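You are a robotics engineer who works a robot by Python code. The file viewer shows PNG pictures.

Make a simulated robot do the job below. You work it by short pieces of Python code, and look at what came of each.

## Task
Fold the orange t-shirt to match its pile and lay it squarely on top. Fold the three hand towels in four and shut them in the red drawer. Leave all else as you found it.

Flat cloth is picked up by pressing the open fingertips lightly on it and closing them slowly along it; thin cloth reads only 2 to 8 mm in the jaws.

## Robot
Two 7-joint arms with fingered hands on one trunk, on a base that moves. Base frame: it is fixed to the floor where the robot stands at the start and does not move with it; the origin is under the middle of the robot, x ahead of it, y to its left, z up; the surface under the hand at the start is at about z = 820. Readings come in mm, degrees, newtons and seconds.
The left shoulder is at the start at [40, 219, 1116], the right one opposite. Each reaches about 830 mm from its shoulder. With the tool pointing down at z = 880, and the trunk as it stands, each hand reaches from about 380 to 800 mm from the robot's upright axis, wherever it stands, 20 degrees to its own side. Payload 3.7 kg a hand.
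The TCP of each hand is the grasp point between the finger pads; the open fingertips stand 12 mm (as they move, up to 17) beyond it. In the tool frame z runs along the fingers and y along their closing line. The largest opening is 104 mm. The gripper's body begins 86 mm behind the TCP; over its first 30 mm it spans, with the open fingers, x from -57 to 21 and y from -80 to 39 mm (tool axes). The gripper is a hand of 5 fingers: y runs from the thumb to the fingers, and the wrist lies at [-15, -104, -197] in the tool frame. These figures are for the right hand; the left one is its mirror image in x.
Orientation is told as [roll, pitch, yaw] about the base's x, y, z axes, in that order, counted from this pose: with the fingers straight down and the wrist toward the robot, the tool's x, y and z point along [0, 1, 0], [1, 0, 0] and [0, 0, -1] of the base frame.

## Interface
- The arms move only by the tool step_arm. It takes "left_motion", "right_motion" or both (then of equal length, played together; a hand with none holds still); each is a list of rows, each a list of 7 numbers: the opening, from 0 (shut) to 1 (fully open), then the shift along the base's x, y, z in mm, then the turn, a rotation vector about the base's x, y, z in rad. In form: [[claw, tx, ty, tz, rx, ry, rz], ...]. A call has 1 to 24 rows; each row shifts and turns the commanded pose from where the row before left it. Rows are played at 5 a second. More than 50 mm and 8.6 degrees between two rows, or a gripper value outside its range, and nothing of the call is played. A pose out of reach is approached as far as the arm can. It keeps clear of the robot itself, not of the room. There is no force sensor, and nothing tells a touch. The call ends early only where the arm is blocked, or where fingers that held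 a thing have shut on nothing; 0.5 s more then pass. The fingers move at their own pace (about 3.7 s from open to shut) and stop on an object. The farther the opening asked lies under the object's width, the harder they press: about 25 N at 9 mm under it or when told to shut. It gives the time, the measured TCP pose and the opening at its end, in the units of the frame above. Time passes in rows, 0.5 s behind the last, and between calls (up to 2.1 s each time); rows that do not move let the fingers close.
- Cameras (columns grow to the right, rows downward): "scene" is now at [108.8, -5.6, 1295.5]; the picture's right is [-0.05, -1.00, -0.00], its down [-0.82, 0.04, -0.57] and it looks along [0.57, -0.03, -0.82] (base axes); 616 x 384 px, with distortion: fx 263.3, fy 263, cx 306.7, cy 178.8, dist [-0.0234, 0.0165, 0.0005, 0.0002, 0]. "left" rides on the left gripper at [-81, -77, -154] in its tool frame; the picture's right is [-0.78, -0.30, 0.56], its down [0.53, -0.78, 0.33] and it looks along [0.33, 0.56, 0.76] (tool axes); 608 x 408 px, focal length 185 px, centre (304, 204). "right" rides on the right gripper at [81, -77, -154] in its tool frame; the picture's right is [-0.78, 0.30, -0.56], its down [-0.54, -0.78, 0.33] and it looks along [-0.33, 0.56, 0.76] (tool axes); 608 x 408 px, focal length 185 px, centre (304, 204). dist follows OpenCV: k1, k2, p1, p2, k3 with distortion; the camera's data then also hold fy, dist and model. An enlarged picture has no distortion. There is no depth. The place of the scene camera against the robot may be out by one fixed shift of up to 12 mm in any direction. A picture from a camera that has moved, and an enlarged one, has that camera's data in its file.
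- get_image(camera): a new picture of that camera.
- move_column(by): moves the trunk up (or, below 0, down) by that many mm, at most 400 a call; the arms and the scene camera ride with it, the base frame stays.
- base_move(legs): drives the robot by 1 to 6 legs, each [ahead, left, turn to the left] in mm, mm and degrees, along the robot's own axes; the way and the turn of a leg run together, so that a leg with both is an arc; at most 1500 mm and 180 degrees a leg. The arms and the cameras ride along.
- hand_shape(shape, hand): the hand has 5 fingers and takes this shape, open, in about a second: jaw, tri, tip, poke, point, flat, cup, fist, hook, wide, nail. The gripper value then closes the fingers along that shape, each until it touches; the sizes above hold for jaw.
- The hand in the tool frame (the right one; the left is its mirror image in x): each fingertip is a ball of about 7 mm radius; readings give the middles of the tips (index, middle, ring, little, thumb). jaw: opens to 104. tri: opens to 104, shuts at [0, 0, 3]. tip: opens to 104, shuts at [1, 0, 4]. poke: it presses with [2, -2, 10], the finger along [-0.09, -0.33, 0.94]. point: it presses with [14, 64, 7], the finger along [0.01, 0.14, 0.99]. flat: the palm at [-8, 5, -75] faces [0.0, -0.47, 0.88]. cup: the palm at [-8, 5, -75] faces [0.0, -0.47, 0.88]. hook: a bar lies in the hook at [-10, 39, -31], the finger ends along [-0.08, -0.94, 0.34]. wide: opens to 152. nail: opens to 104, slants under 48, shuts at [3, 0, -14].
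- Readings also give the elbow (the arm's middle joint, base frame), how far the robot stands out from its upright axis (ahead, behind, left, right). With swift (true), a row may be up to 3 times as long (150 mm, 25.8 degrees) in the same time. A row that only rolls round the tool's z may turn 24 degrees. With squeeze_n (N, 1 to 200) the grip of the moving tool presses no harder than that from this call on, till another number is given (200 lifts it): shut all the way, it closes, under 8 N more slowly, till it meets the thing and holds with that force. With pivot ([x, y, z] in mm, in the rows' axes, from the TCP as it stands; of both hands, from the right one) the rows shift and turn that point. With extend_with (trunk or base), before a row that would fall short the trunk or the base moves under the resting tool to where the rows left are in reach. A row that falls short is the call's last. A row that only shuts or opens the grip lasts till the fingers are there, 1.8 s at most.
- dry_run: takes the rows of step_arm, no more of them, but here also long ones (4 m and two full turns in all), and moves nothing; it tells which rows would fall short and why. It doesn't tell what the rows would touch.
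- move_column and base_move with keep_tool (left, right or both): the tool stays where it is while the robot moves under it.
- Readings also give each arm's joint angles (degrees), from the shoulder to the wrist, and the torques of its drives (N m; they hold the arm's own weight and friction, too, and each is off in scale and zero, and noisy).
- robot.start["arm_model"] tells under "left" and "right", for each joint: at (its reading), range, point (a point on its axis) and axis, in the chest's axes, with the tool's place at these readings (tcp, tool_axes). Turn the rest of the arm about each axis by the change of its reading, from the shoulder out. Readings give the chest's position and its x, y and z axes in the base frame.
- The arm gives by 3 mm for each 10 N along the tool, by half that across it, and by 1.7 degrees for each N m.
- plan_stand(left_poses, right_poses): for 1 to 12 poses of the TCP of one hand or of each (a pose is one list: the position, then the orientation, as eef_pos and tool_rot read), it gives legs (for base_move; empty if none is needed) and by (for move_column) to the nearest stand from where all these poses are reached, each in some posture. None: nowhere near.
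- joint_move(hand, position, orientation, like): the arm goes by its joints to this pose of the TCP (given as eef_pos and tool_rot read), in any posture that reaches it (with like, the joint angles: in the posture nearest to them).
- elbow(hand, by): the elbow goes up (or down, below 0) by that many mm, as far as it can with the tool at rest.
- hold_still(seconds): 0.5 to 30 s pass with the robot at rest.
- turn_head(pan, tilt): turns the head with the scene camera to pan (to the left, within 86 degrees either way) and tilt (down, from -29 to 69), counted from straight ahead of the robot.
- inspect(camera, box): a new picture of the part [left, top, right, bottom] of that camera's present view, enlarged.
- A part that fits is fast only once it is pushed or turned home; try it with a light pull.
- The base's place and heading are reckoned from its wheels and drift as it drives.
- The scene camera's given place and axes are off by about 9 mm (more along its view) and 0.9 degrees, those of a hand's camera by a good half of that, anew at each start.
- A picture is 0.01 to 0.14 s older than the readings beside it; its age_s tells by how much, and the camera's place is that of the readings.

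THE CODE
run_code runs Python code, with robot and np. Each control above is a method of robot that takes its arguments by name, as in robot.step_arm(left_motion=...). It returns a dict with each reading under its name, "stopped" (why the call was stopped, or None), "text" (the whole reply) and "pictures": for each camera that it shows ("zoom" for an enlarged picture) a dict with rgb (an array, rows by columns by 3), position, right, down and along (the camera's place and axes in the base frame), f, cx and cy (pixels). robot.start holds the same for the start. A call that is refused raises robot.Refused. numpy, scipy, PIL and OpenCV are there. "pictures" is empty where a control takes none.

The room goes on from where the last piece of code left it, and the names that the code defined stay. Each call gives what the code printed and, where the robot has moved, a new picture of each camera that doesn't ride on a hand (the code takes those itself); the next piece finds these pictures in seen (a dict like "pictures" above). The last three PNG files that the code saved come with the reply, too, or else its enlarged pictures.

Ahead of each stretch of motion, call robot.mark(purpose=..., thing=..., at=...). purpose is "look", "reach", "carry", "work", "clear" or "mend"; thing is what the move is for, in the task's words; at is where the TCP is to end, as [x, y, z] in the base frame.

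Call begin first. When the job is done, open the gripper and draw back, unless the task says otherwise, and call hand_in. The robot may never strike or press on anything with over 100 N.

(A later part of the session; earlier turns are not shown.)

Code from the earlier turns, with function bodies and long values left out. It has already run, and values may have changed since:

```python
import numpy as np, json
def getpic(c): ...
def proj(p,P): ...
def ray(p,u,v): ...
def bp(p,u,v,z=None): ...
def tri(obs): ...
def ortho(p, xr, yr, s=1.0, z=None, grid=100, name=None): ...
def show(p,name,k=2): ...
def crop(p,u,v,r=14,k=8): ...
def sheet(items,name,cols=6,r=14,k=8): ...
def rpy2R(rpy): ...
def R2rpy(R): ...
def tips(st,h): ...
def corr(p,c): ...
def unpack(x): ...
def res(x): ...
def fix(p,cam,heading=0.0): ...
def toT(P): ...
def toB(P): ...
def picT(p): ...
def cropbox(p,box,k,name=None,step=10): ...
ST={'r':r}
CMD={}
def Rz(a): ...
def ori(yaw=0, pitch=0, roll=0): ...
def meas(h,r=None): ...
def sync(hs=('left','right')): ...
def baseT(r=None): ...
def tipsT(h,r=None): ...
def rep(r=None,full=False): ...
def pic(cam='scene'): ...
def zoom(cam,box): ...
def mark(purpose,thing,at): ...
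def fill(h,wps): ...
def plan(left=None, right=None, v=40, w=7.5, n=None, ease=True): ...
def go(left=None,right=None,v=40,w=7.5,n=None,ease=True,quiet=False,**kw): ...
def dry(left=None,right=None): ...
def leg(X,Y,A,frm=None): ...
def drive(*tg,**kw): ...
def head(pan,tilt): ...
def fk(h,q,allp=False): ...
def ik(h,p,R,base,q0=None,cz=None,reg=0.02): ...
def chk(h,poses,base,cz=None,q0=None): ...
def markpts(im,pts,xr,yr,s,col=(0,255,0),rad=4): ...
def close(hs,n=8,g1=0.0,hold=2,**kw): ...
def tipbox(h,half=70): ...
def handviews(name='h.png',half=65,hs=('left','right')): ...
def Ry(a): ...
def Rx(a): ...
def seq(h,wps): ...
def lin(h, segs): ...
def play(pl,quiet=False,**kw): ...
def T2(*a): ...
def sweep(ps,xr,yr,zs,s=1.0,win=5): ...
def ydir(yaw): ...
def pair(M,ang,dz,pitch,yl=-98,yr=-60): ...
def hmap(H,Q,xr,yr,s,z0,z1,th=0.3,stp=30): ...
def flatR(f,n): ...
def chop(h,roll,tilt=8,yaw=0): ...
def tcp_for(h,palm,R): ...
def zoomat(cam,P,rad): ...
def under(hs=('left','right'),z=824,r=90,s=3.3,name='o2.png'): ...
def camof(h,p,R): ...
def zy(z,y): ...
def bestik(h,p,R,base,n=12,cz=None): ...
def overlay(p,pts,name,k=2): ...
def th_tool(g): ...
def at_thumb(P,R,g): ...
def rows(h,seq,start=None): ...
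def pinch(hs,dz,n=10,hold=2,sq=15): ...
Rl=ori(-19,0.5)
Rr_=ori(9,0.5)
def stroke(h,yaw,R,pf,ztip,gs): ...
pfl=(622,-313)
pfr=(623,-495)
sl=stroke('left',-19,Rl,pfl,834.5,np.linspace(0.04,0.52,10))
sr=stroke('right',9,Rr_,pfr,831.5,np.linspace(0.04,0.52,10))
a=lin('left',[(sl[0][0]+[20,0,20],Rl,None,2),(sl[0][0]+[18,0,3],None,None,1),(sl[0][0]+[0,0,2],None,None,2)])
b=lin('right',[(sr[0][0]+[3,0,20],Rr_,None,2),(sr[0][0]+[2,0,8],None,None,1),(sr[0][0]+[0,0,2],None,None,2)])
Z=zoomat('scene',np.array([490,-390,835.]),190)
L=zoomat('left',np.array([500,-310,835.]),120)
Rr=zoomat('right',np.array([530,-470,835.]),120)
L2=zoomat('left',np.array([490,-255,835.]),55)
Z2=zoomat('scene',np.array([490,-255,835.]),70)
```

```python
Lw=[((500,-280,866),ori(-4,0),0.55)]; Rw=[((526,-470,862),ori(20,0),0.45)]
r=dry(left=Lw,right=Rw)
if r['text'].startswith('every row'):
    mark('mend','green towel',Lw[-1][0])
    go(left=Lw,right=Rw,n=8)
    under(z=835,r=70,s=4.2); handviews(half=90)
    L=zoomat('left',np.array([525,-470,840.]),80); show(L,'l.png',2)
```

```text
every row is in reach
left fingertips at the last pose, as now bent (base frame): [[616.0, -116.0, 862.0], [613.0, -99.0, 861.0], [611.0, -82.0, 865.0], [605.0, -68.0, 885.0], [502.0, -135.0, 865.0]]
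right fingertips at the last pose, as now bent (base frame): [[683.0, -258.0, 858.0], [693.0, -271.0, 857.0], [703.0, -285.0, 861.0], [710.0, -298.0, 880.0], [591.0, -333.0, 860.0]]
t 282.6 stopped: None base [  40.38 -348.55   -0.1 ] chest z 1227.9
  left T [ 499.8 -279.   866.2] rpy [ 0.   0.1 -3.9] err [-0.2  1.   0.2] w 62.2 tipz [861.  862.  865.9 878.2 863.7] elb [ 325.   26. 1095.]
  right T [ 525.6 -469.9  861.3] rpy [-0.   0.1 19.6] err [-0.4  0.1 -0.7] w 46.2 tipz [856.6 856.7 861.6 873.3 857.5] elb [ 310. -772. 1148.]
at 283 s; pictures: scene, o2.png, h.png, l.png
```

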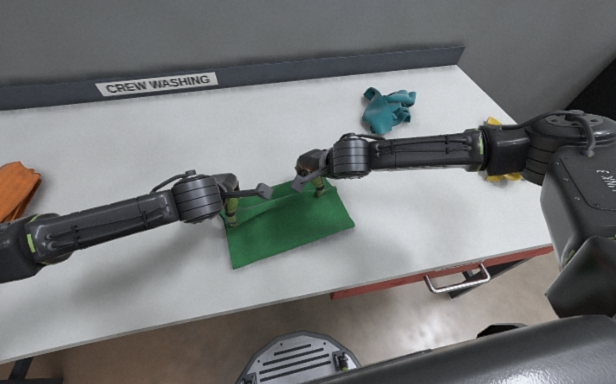

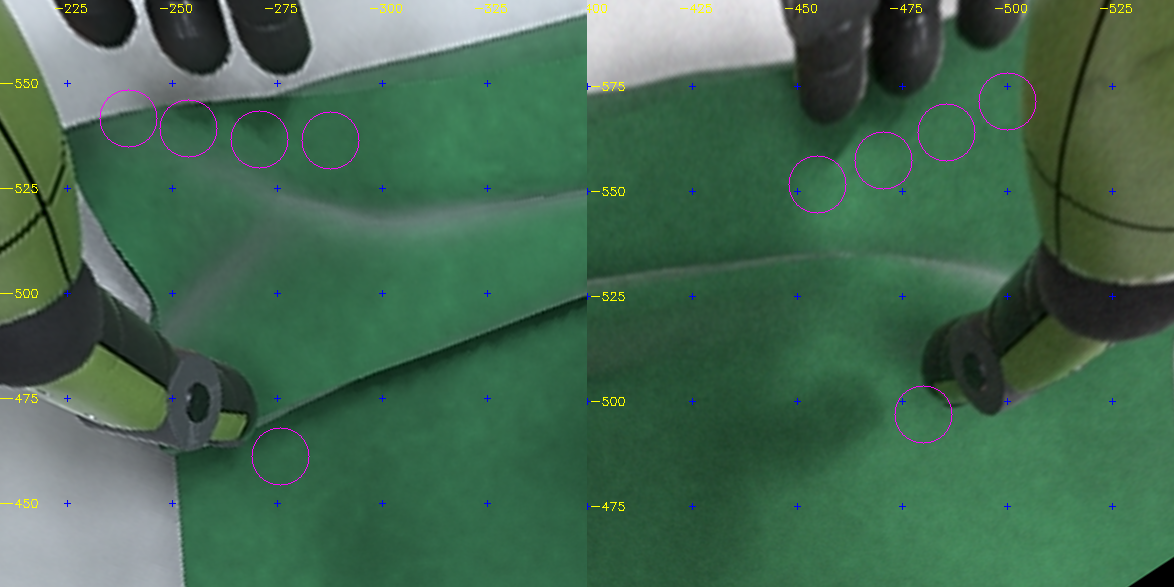

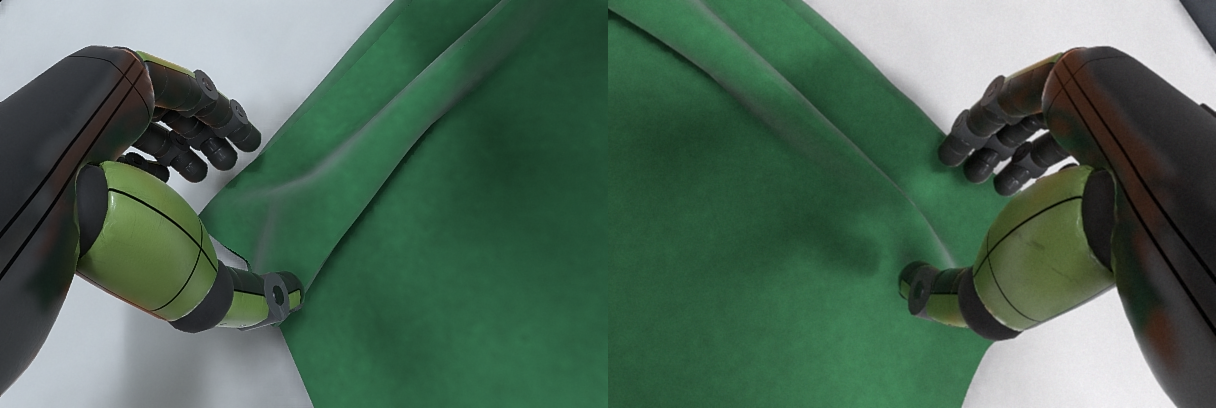

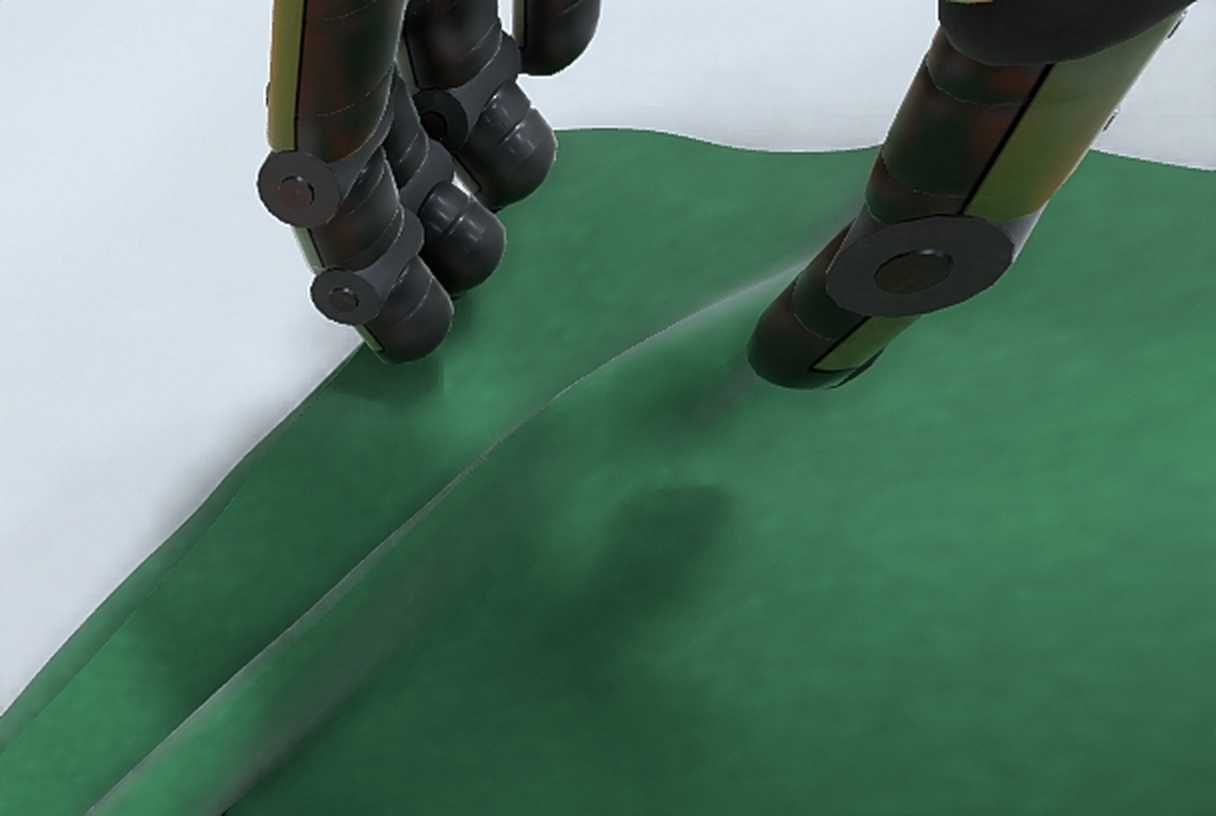

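```python
pl=np.array([498,-282,842.]); pr=np.array([526,-470,838.])
play({'left':lin('left',[(pl+[0,0,6],ori(-4,-3),None,2),(pl,None,None,1)]),'right':lin('right',[(pr+[0,0,6],None,None,2),(pr,None,None,1)])})
pinch(('left','right'),{'left':0,'right':0},n=8,sq=15)
handviews(half=70)
L=zoomat('left',np.array([525,-470,840.]),80); show(L,'l.png',2)
Rr=zoomat('right',np.array([500,-282,840.]),80); show(Rr,'r.png',2)
```

```text
t 283.7 stopped: None base [  40.38 -348.55   -0.1 ] chest z 1228.2
  left T [ 498.4 -280.6  843.3] rpy [ 0.1 -3.  -3.9] err [0.4 1.4 1.3] w 56.8 tipz [841.5 841.  845.2 857.7 838. ] elb [ 317.   24. 1080.]
  right T [ 526.1 -469.9  838.2] rpy [ 0.  -0.1 19.7] err [0.1 0.1 0.2] w 46.9 tipz [833.7 834.6 838.7 850.4 835.5] elb [ 309. -767. 1135.]
t 286.6 stopped: None base [  40.38 -348.55   -0.1 ] chest z 1228.1
  left T [ 498.5 -280.6  842.9] rpy [ 0.1 -3.  -3.9] err [0.5 1.4 0.9] w 14.0 tipz [840.8 839.7 843.3 855.4 842.3] elb [ 317.   24. 1080.]
  right T [ 525.9 -470.1  837.7] rpy [ 0.   0.  19.7] err [-0.1 -0.1 -0.3] w 11.6 tipz [833.9 834.8 837.4 849.9 837.7] elb [ 309. -767. 1135.]
at 287 s; pictures: scene, h.png, l.png, r.png
```

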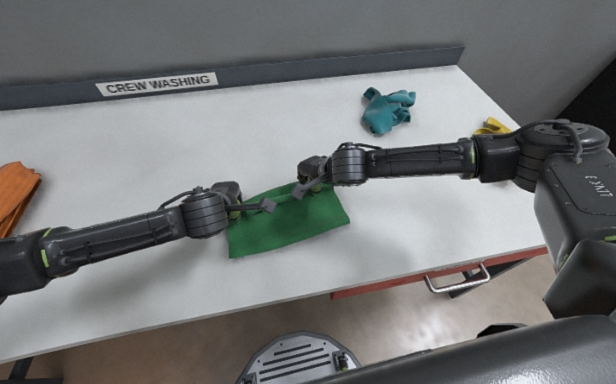

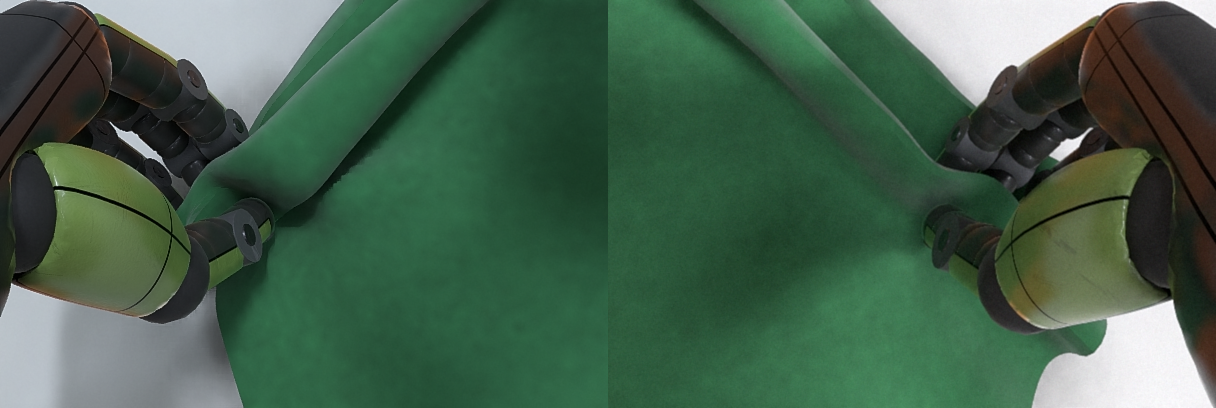

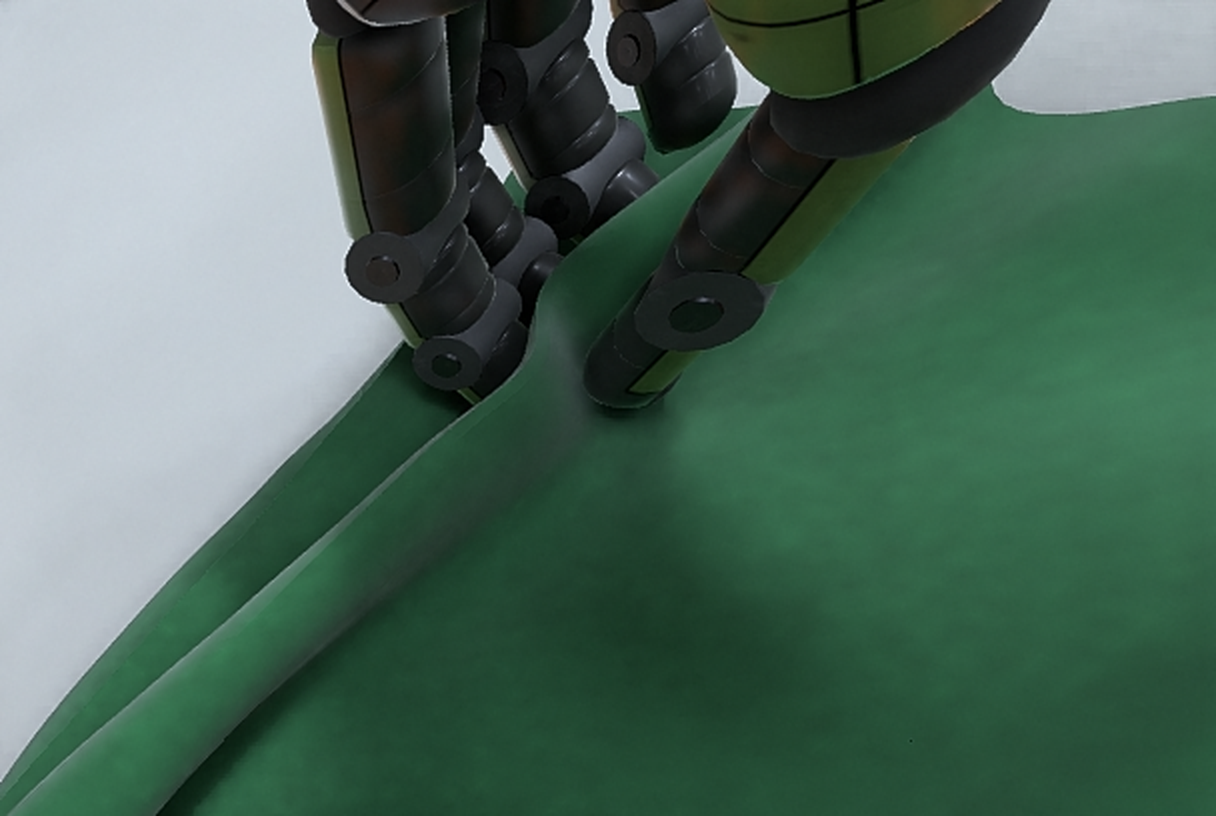

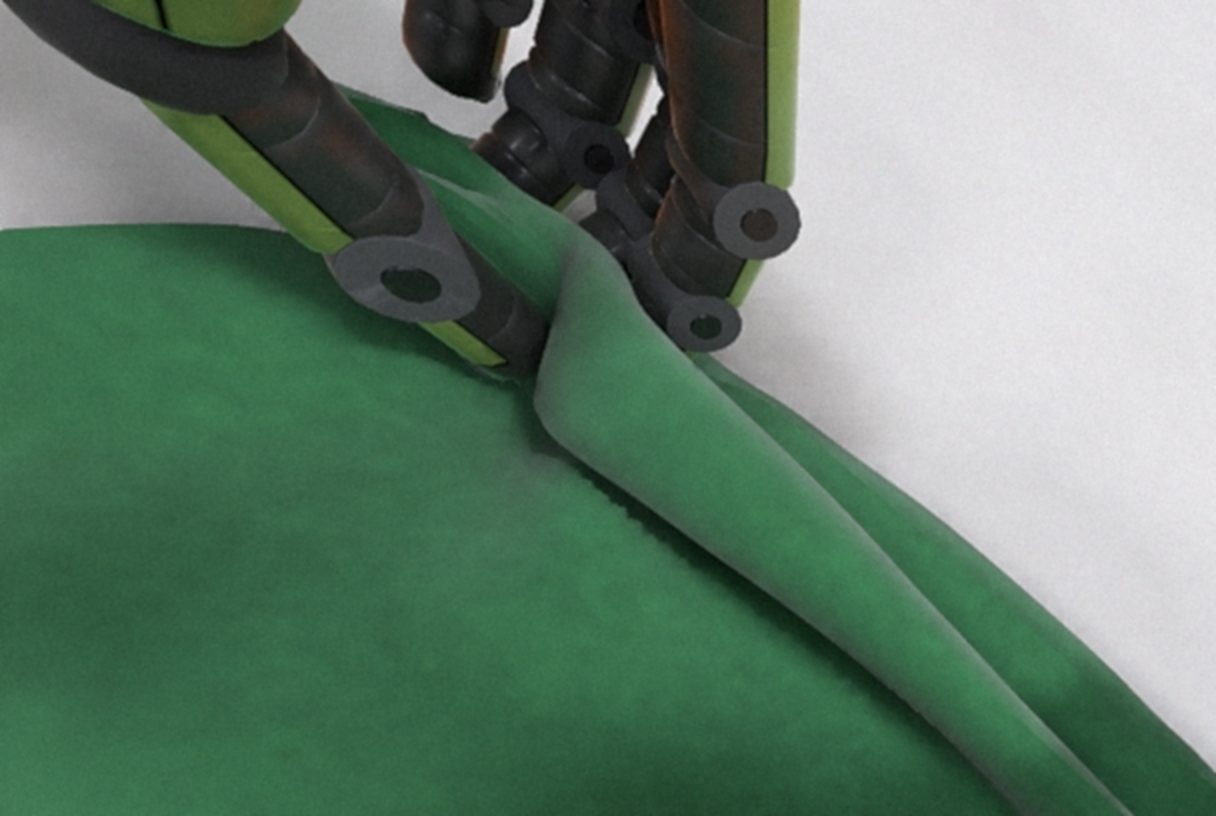

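```python
mark('mend','green towel',(505,-280,950))
go(left=[((500,-282,875),ori(-7,-3),0),((510,-281,950),ori(-14,-5),0)],right=[((524,-470,872),ori(20,0),0),((520,-471,950),ori(18,-5),0)],v=26)
L=pic('left'); show(L,'l.png',2)
Rr=pic('right'); show(Rr,'r.png',2)
Z=zoomat('scene',np.array([490,-390,880.]),220); show(Z,'s.png',2)
```

```text
t 288.3 stopped: None base [  40.38 -348.55   -0.1 ] chest z 1228.4
  left T [ 509.9 -279.5  949.9] rpy [  0.4  -5.  -14. ] err [-0.1  1.5 -0.1] w 7.3 tipz [946.1 947.3 949.  962.6 948.7] elb [ 329.   50. 1140.]
  right T [ 520.6 -471.   949.4] rpy [-0.4 -5.1 17.8] err [ 0.6  0.  -0.6] w 9.6 tipz [946.6 947.6 949.6 962.  948. ] elb [ 301. -791. 1184.]
at 289 s; pictures: scene, l.png, r.png, s.png
```

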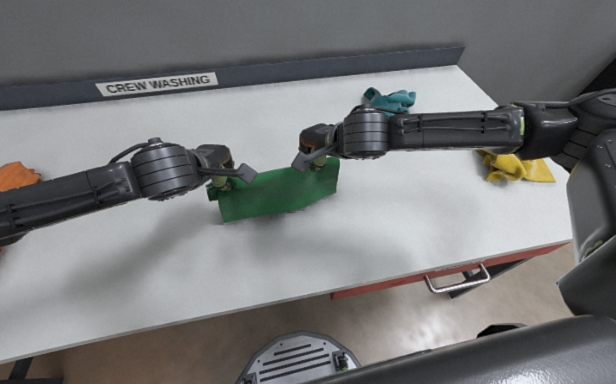

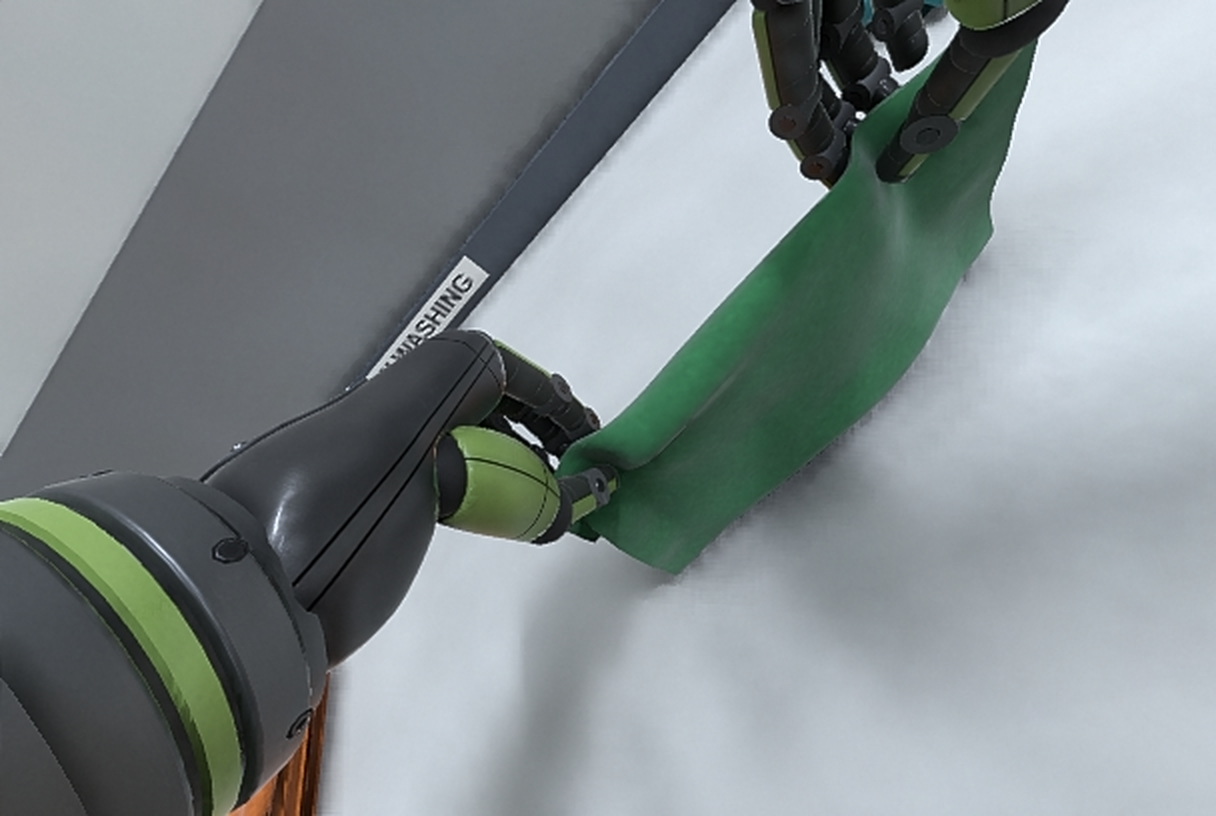

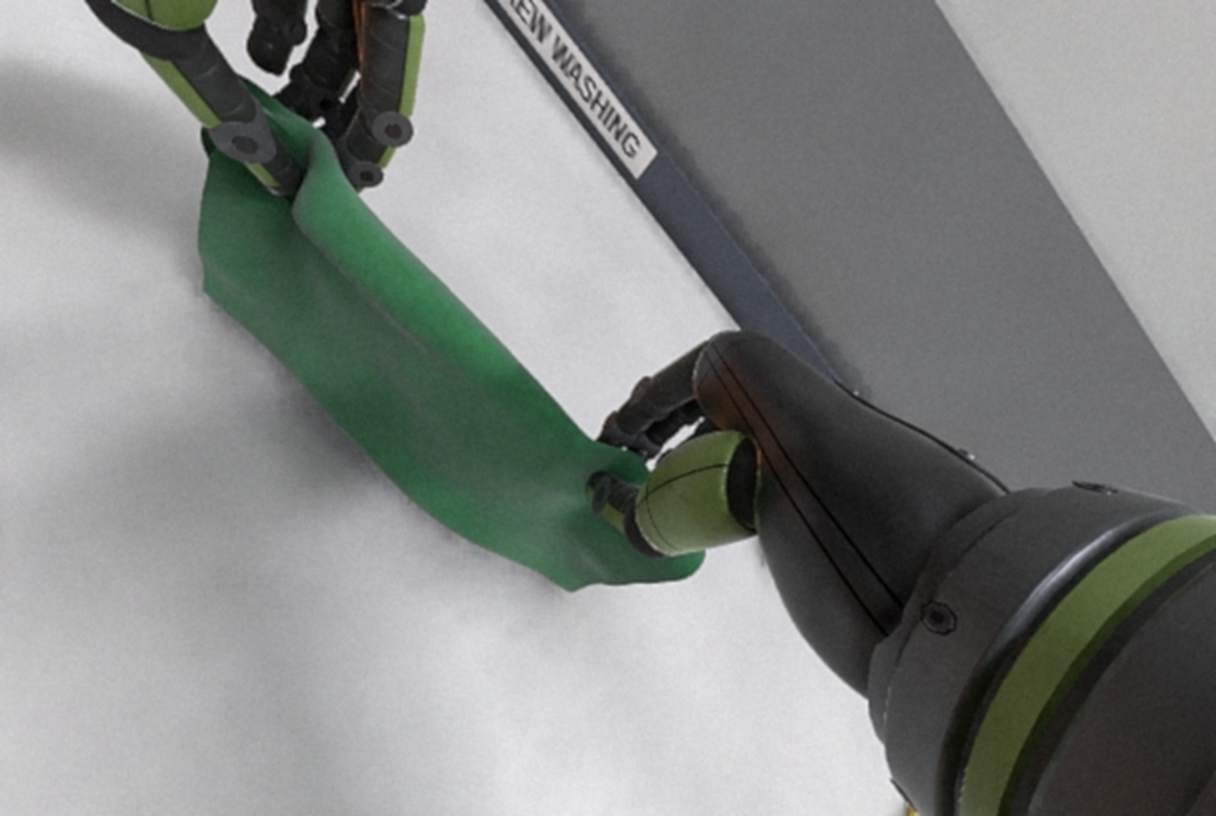

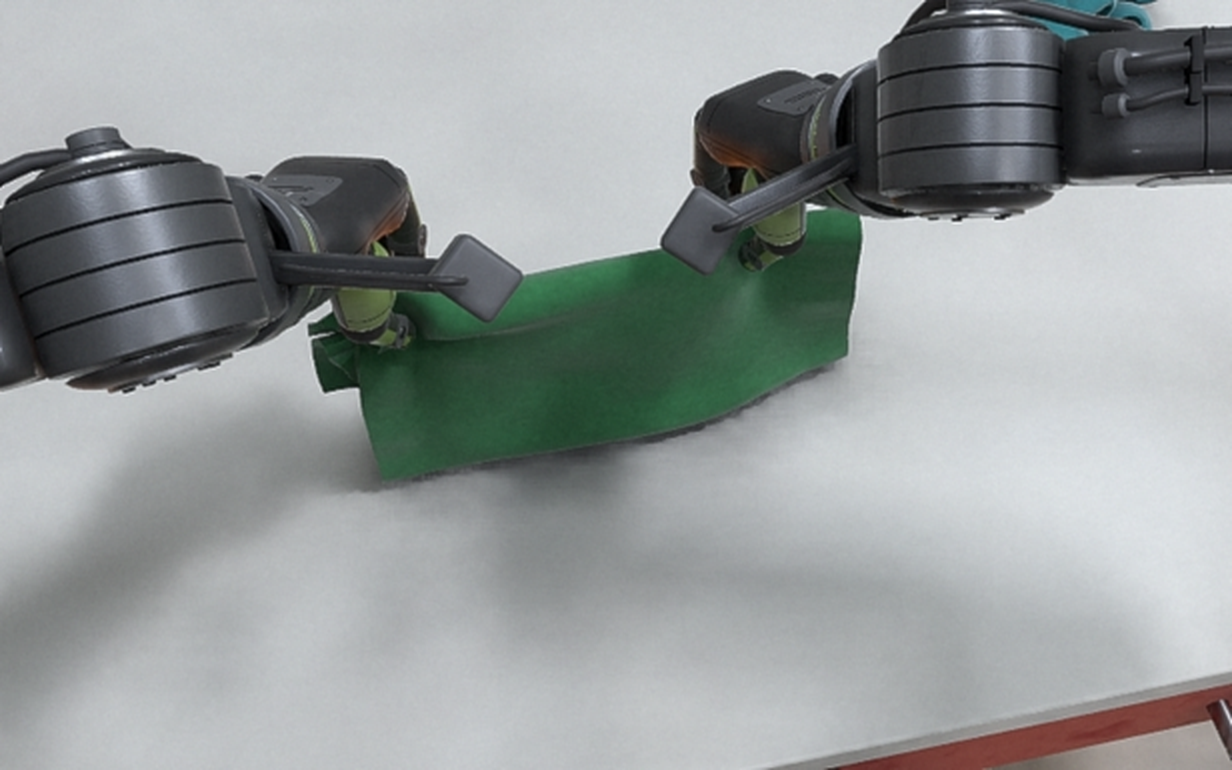

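```python
go(left=[((550,-281,1080),ori(-16,-8),0)],right=[((552,-472,1080),ori(16,-8),0)],v=40)
L=pic('left'); show(L,'l.png',2)
Rr=pic('right'); show(Rr,'r.png',2)
Z=zoomat('scene',np.array([550,-390,970.]),220); show(Z,'s.png',2)
```

```text
t 291.4 stopped: None base [  40.38 -348.55   -0.1 ] chest z 1228.9
  left T [ 550.5 -279.2 1079.7] rpy [  0.1  -7.7 -16. ] err [ 0.5  1.8 -0.3] w 7.2 tipz [1076.5 1077.1 1079.  1092.5 1078.3] elb [ 344.   48. 1205.]
  right T [ 551.6 -472.1 1079.3] rpy [-0.2 -7.9 15.9] err [-0.4 -0.1 -0.7] w 9.7 tipz [1077.2 1078.1 1079.8 1092.2 1077.6] elb [ 308. -790. 1243.]
at 292 s; pictures: scene, l.png, r.png, s.png
```

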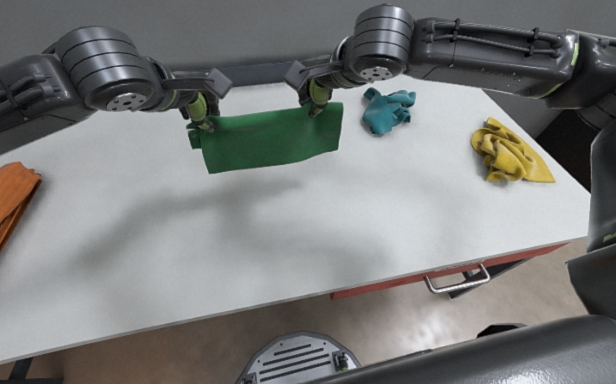

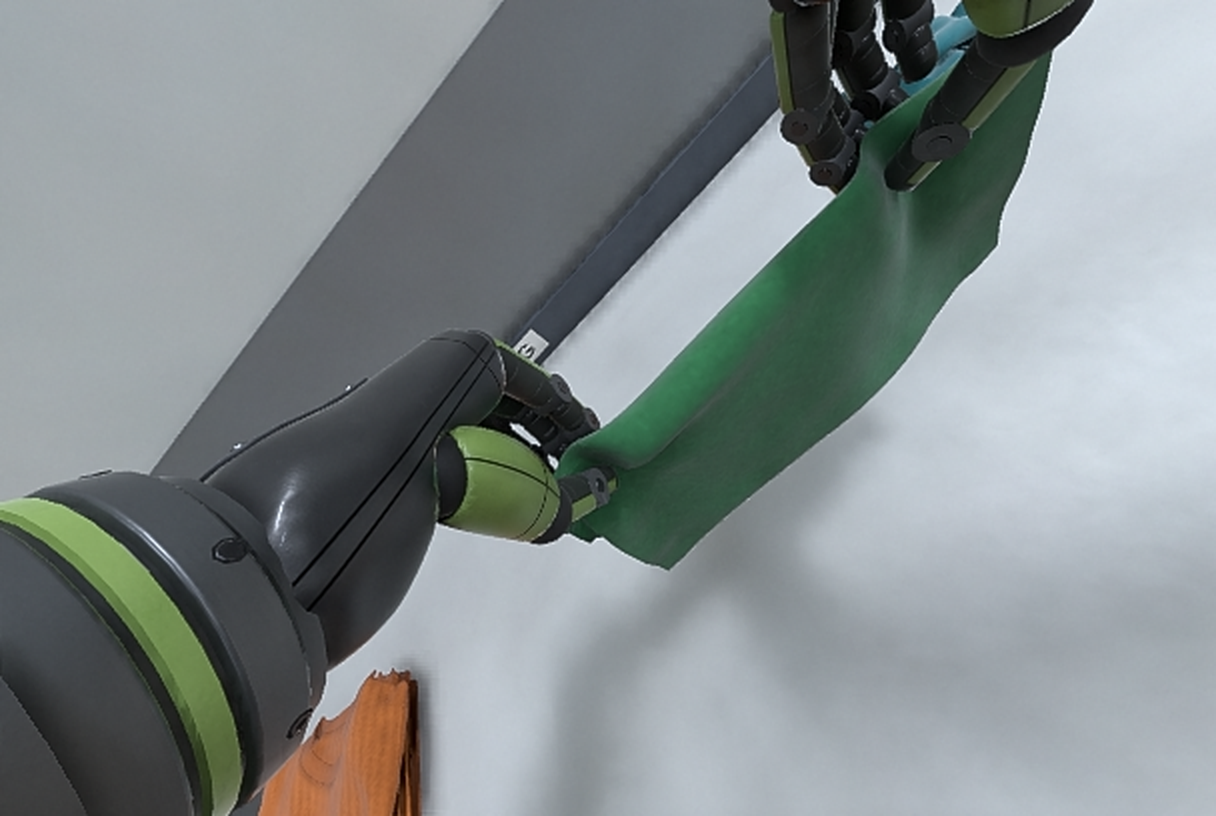

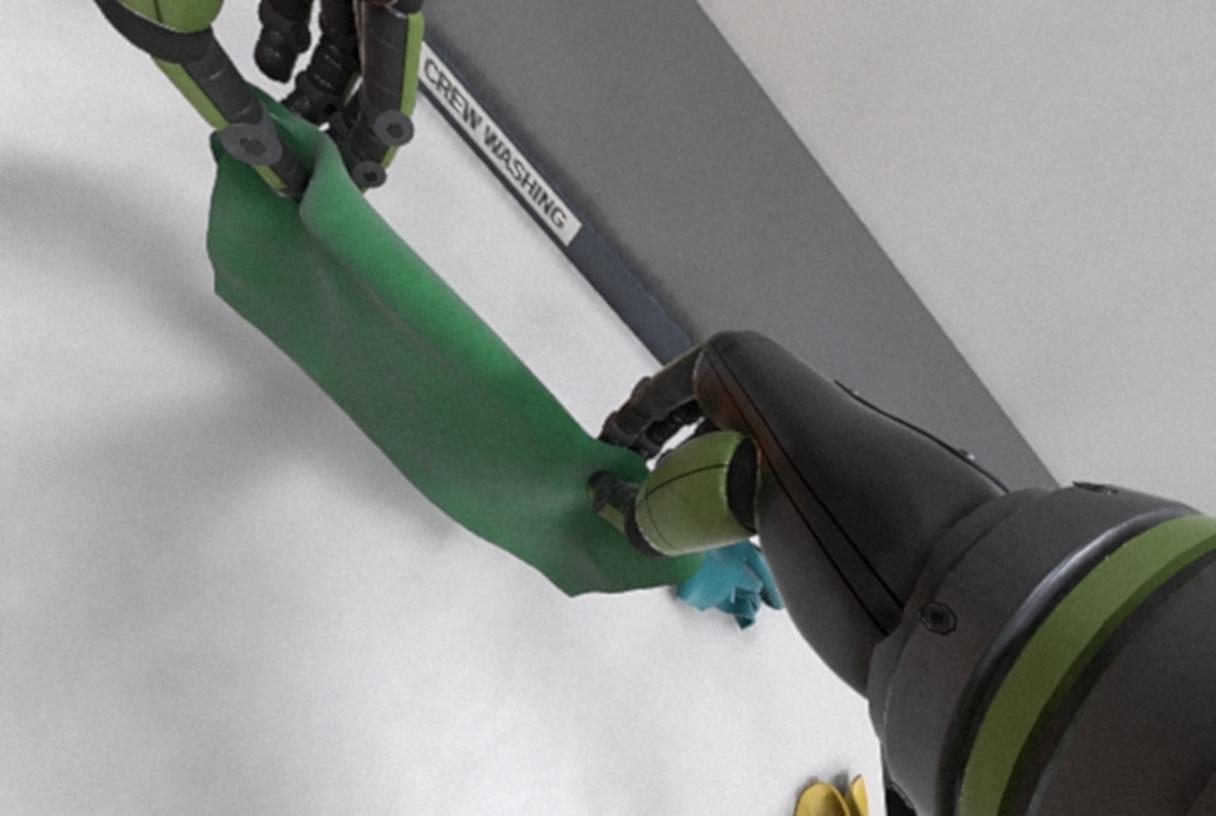

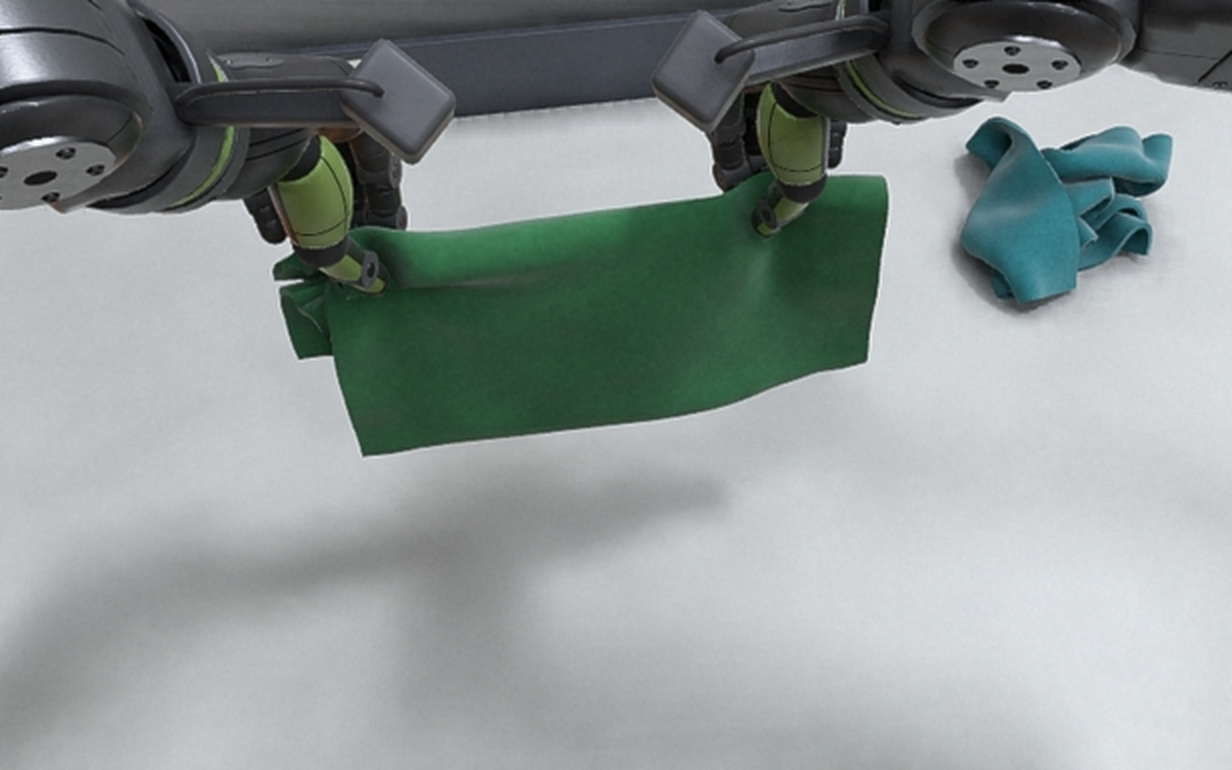

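```python
Lw=[((450,-281,1000),ori(-20,0),0),((425,-281,950),ori(-22,3),0),((480,-281,900),ori(-18,0),0),((555,-281,848),ori(-15,0),0)]
Rw=[((451,-472,1000),ori(20,0),0),((426,-472,950),ori(22,3),0),((481,-472,900),ori(18,0),0),((556,-472,846),ori(15,0),0)]
r=dry(left=Lw,right=Rw)
if r['text'].startswith('every row'):
    mark('mend','green towel',Lw[-1][0])
    go(left=Lw,right=Rw,v=28,quiet=True)
    play({h:lin(h,[(None,None,0.5,4)]) for h in ('left','right')},quiet=True)
    go(left=[((530,-275,890),None,0.45),((465,-270,880),ori(-12,-6),0.45)],right=[((530,-485,890),None,0.45),((465,-505,880),ori(12,-6),0.45)],v=30)
    Z=zoomat('scene',np.array([490,-390,835.]),200); show(Z,'s.png',2)
    under(z=830,r=90)
```

```text
every row is in reach
left fingertips at the last pose, as now bent (base frame): [[626.0, -113.0, 844.0], [623.0, -95.0, 844.0], [619.0, -80.0, 847.0], [619.0, -64.0, 860.0], [607.0, -110.0, 847.0]]
right fingertips at the last pose, as now bent (base frame): [[676.0, -280.0, 841.0], [684.0, -294.0, 842.0], [689.0, -312.0, 845.0], [699.0, -323.0, 857.0], [663.0, -294.0, 844.0]]
t 300.6 stopped: None base [  40.38 -348.55   -0.1 ] chest z 1228.2
  left T [ 465.6 -268.1  879.6] rpy [  0.2  -5.7 -11.9] err [ 0.6  1.9 -0.4] w 47.8 tipz [878.6 877.7 883.  894.6 873.6] elb [ 300.   60. 1096.]
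  right T [ 465.  -505.3  879.3] rpy [-0.3 -6.3 11.8] err [ 0.  -0.3 -0.7] w 46.2 tipz [878.5 879.5 882.  896.  872.2] elb [ 263. -815. 1147.]
at 301 s; pictures: scene, s.png, o2.png
```

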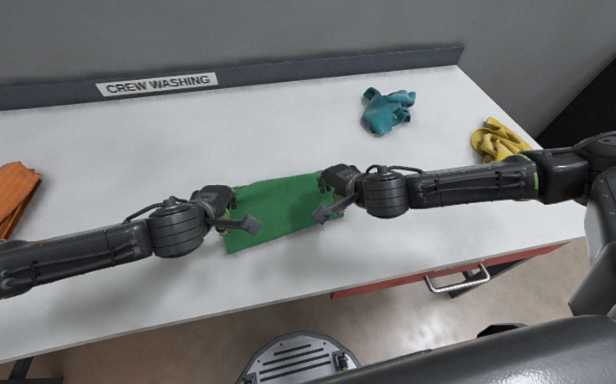

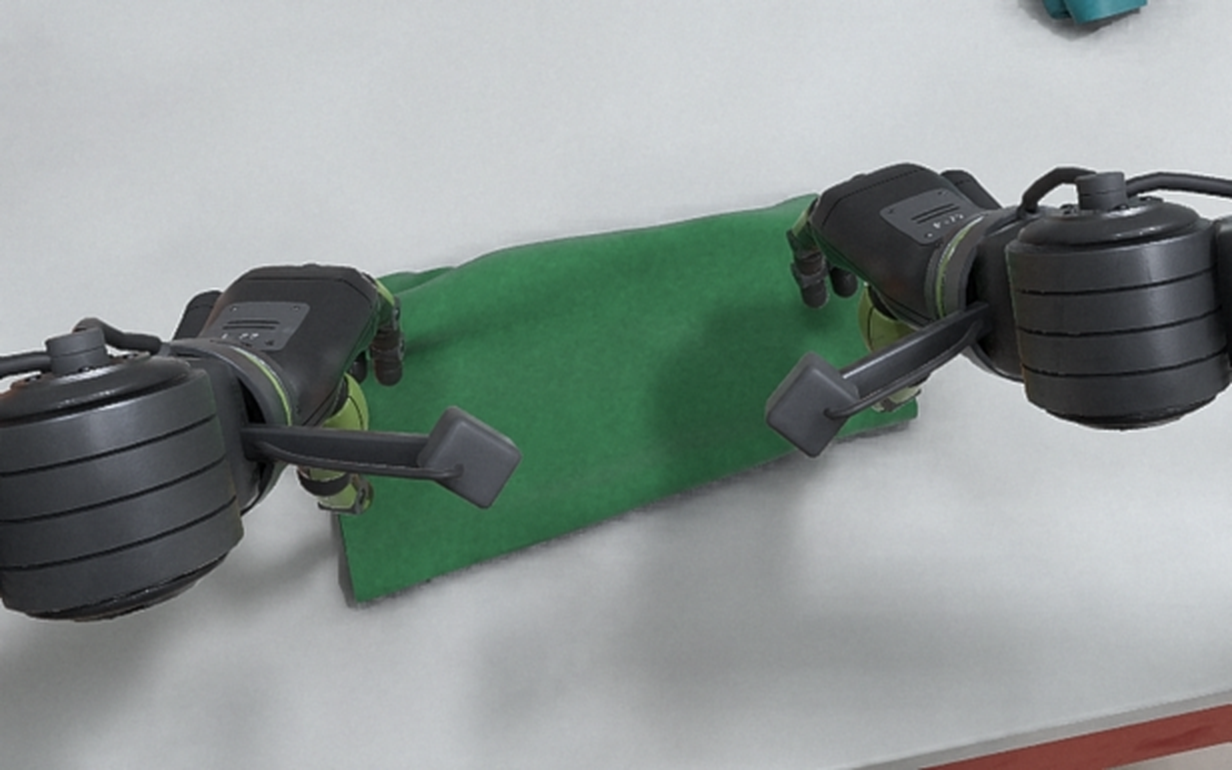

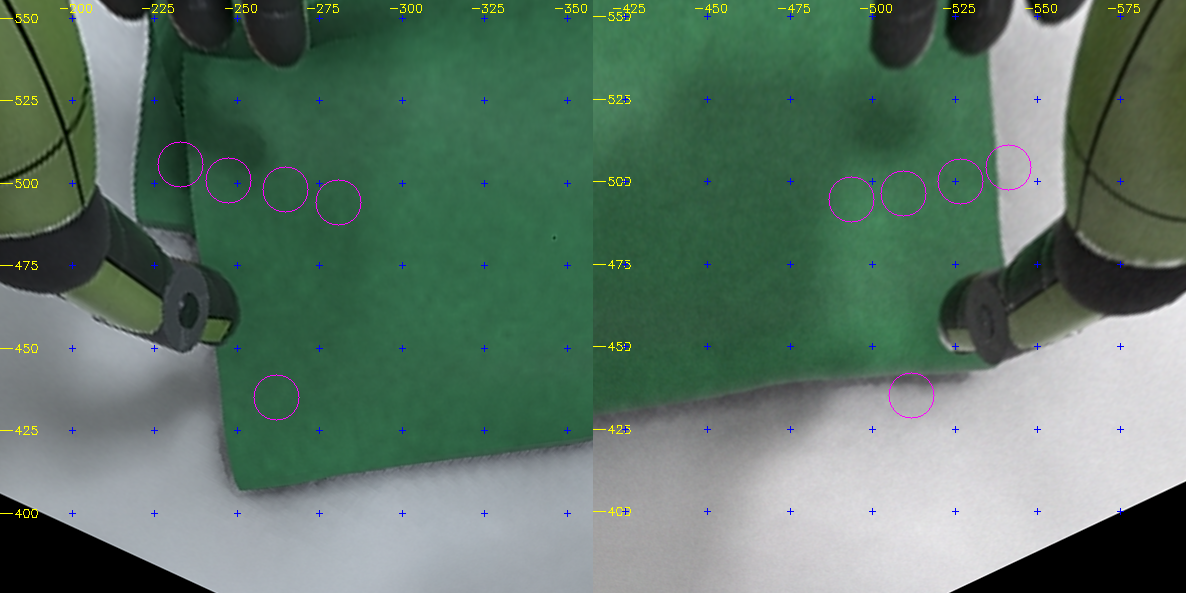

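```python
def edge_grip(h,thumb,yaw,g0,pitch0,pitch1,n=8,zf_end=None):
    # start pose from the thumb's place; the finger tips then stay still while the thumb closes in
    R0=ori(yaw,pitch0); p0=at_thumb(thumb,R0,g0); F=p0+R0@np.array([0,8+52*g0,4.]); out=[]
    for f_ in np.linspace(0,1,n+1)[1:]:
        g=g0*(1-f_); R=ori(yaw,pitch0+(pitch1-pitch0)*f_); gy=max(g,0.08)
        p=F-R@np.array([0,8+52*gy,4.])
        th=p+R@th_tool(gy)
        # keep the thumb on the table for the first half
        zt=thumb[2]+max(0,f_-0.5)*2*6
        p=p+[0,0,max(0,zt-th[2])]
        out.append((p,R,g))
    return (p0,R0,g0),out
sL,cL=edge_grip('left',(401,-279,825.5),4,0.45,-9,-15)
sR,cR=edge_grip('right',(432,-510,823),9,0.45,-9,-15)
r=dry(left=[sL],right=[sR])
if r['text'].startswith('every row'):
    mark('mend','green towel',sL[0])
    go(left=[(sL[0]+[0,0,25],sL[1],None),sL],right=[(sR[0]+[0,0,25],sR[1],None),sR],v=15)
    print(tipsT('left').round(0),tipsT('right').round(0))
    handviews(half=70)
```

```text
every row is in reach
left fingertips at the last pose, as now bent (base frame): [[524.0, -133.0, 835.0], [518.0, -117.0, 835.0], [512.0, -102.0, 839.0], [506.0, -88.0, 851.0], [464.0, -150.0, 826.0]]
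right fingertips at the last pose, as now bent (base frame): [[614.0, -331.0, 831.0], [620.0, -347.0, 831.0], [627.0, -363.0, 834.0], [633.0, -376.0, 847.0], [561.0, -363.0, 823.0]]
t 302.3 stopped: None base [  40.29 -348.52   -0.1 ] chest z 1227.7
  left T [ 430.6 -276.4  838.8] rpy [-0.1 -8.9  4. ] err [-0.8  0.5  4.9] w 47.8 tipz [839.6 838.6 843.8 855.4 831.4] elb [ 291.   23. 1044.]
  right T [ 461.5 -504.6  835.9] rpy [-0.1 -9.2  8.7] err [-0.5  0.6  4.5] w 46.6 tipz [836.7 837.6 840.  854.  828. ] elb [ 257. -806. 1114.]
[[ 462. -280.  840.]
 [ 461. -264.  839.]
 [ 459. -246.  844.]
 [ 459. -231.  855.]
 [ 401. -278.  831.]] [[ 492. -494.  837.]
 [ 493. -510.  838.]
 [ 495. -528.  840.]
 [ 498. -543.  854.]
 [ 432. -510.  828.]]
at 302 s; pictures: scene, h.png
```

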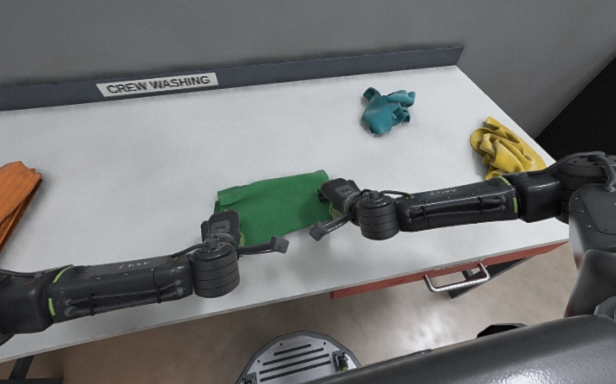

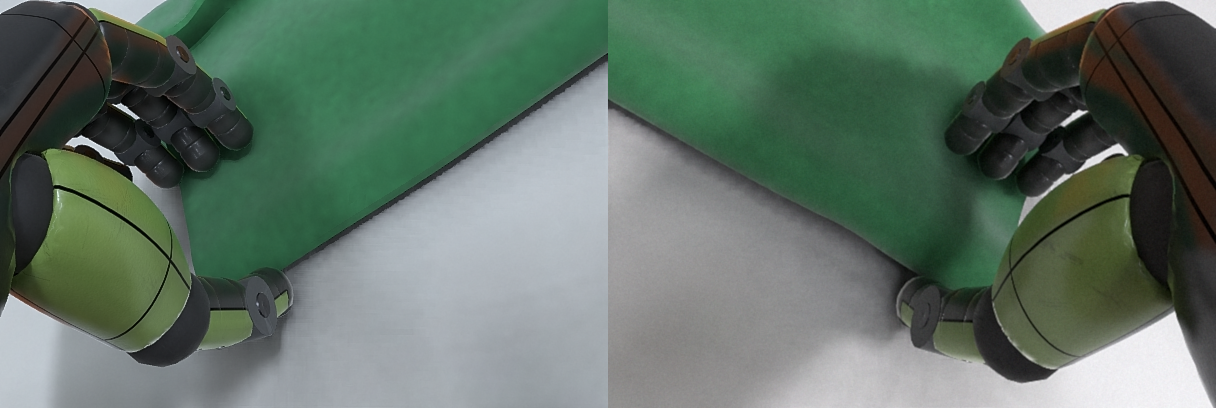

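```python
sL,cL=edge_grip('left',(401,-279,829.5),4,0.45,-6,-14)
sR,cR=edge_grip('right',(432,-510,826.5),9,0.45,-6,-14)
play({'left':[sL]+cL+[cL[-1]]*2,'right':[sR]+cR+[cR[-1]]*2},squeeze_n=15)
print(tipsT('left').round(0),tipsT('right').round(0))
handviews(half=70)
L=zoomat('left',meas('right')[0],80); show(L,'l.png',2)
```

```text
t 305.0 stopped: None base [  40.38 -348.55   -0.1 ] chest z 1229.4
  left T [ 450.4 -274.3  842.2] rpy [  0.1 -13.7   4.1] err [-0.2  1.2  0.4] w 15.7 tipz [842.5 842.8 844.6 856.6 841.1] elb [ 294.   21. 1047.]
  right T [ 480.7 -502.   838.1] rpy [ -0.3 -14.1   9. ] err [-0.4  0.2 -0.7] w 13.0 tipz [838.3 838.6 839.8 852.3 836.6] elb [ 258. -802. 1110.]
[[ 467. -280.  843.]
 [ 464. -262.  843.]
 [ 459. -245.  845.]
 [ 456. -231.  857.]
 [ 445. -276.  841.]] [[ 495. -494.  838.]
 [ 495. -511.  839.]
 [ 494. -528.  840.]
 [ 494. -543.  852.]
 [ 475. -502.  837.]]
at 305 s; pictures: scene, h.png, l.png
```

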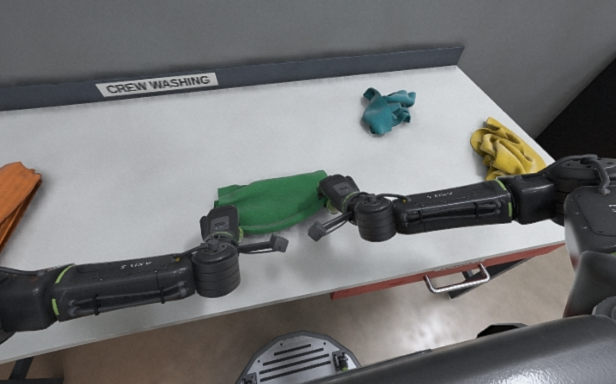

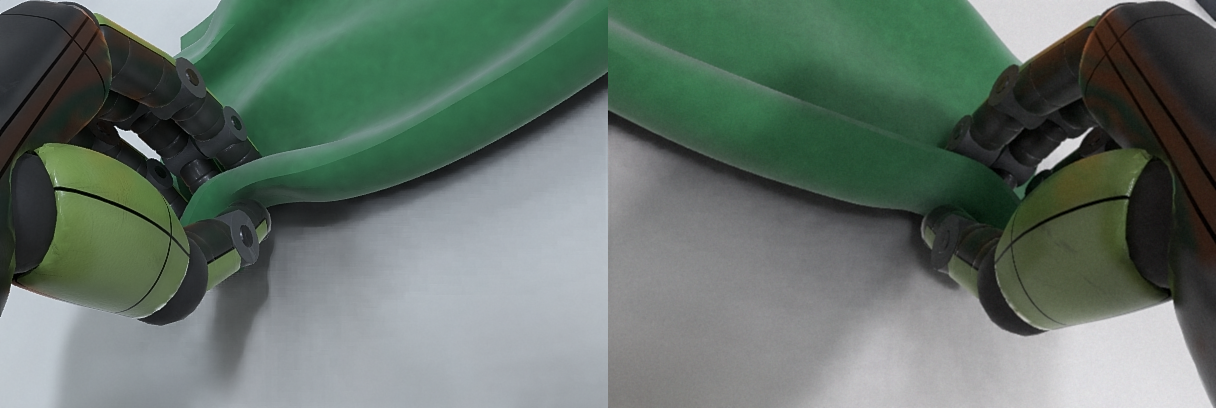

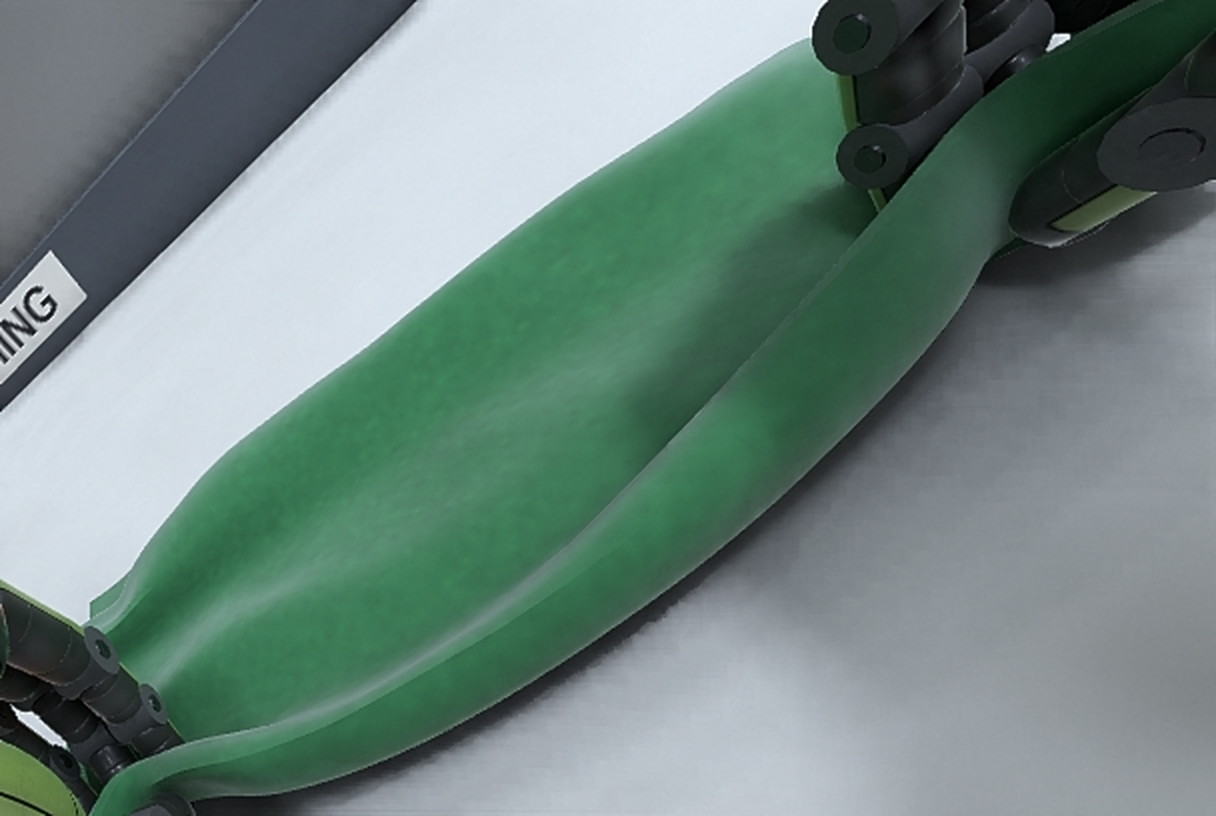

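```python
Lw=[((470,-275,900),ori(0,-14),0),((560,-276,1030),ori(-4,-10),0),((630,-276,1085),ori(-5,-8),0)]
Rw=[((492,-503,897),ori(8,-14),0),((566,-505,1030),ori(6,-10),0),((630,-505,1085),ori(5,-8),0)]
r=dry(left=Lw,right=Rw)
if r['text'].startswith('every row'):
    mark('mend','green towel',Lw[-1][0])
    go(left=Lw,right=Rw,v=32)
    Z=zoomat('scene',np.array([630,-390,970.]),200); show(Z,'s.png',2)
    L=pic('left'); show(L,'l.png',2)
    Rr=pic('right'); show(Rr,'r.png',2)
```

```text
every row is in reach
left fingertips at the last pose, as now bent (base frame): [[699.0, -83.0, 1083.0], [695.0, -67.0, 1084.0], [688.0, -51.0, 1087.0], [684.0, -37.0, 1099.0], [677.0, -83.0, 1084.0]]
right fingertips at the last pose, as now bent (base frame): [[760.0, -290.0, 1082.0], [765.0, -307.0, 1083.0], [768.0, -324.0, 1084.0], [773.0, -338.0, 1098.0], [743.0, -303.0, 1083.0]]
t 307.7 stopped: None base [  40.38 -348.55   -0.1 ] chest z 1229.1
  left T [ 631.1 -274.8 1085.3] rpy [ 0.1 -7.8 -4.9] err [1.1 1.2 0.3] w 8.2 tipz [1081.8 1083.6 1085.8 1098.2 1083.5] elb [ 368.    4. 1195.]
  right T [ 630.9 -505.  1083.9] rpy [ 0.1 -8.1  4.9] err [ 0.9  0.  -1.1] w 11.2 tipz [1082.1 1083.1 1084.9 1096.9 1082.1] elb [ 327. -768. 1235.]
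at 308 s; pictures: scene, s.png, l.png, r.png
```

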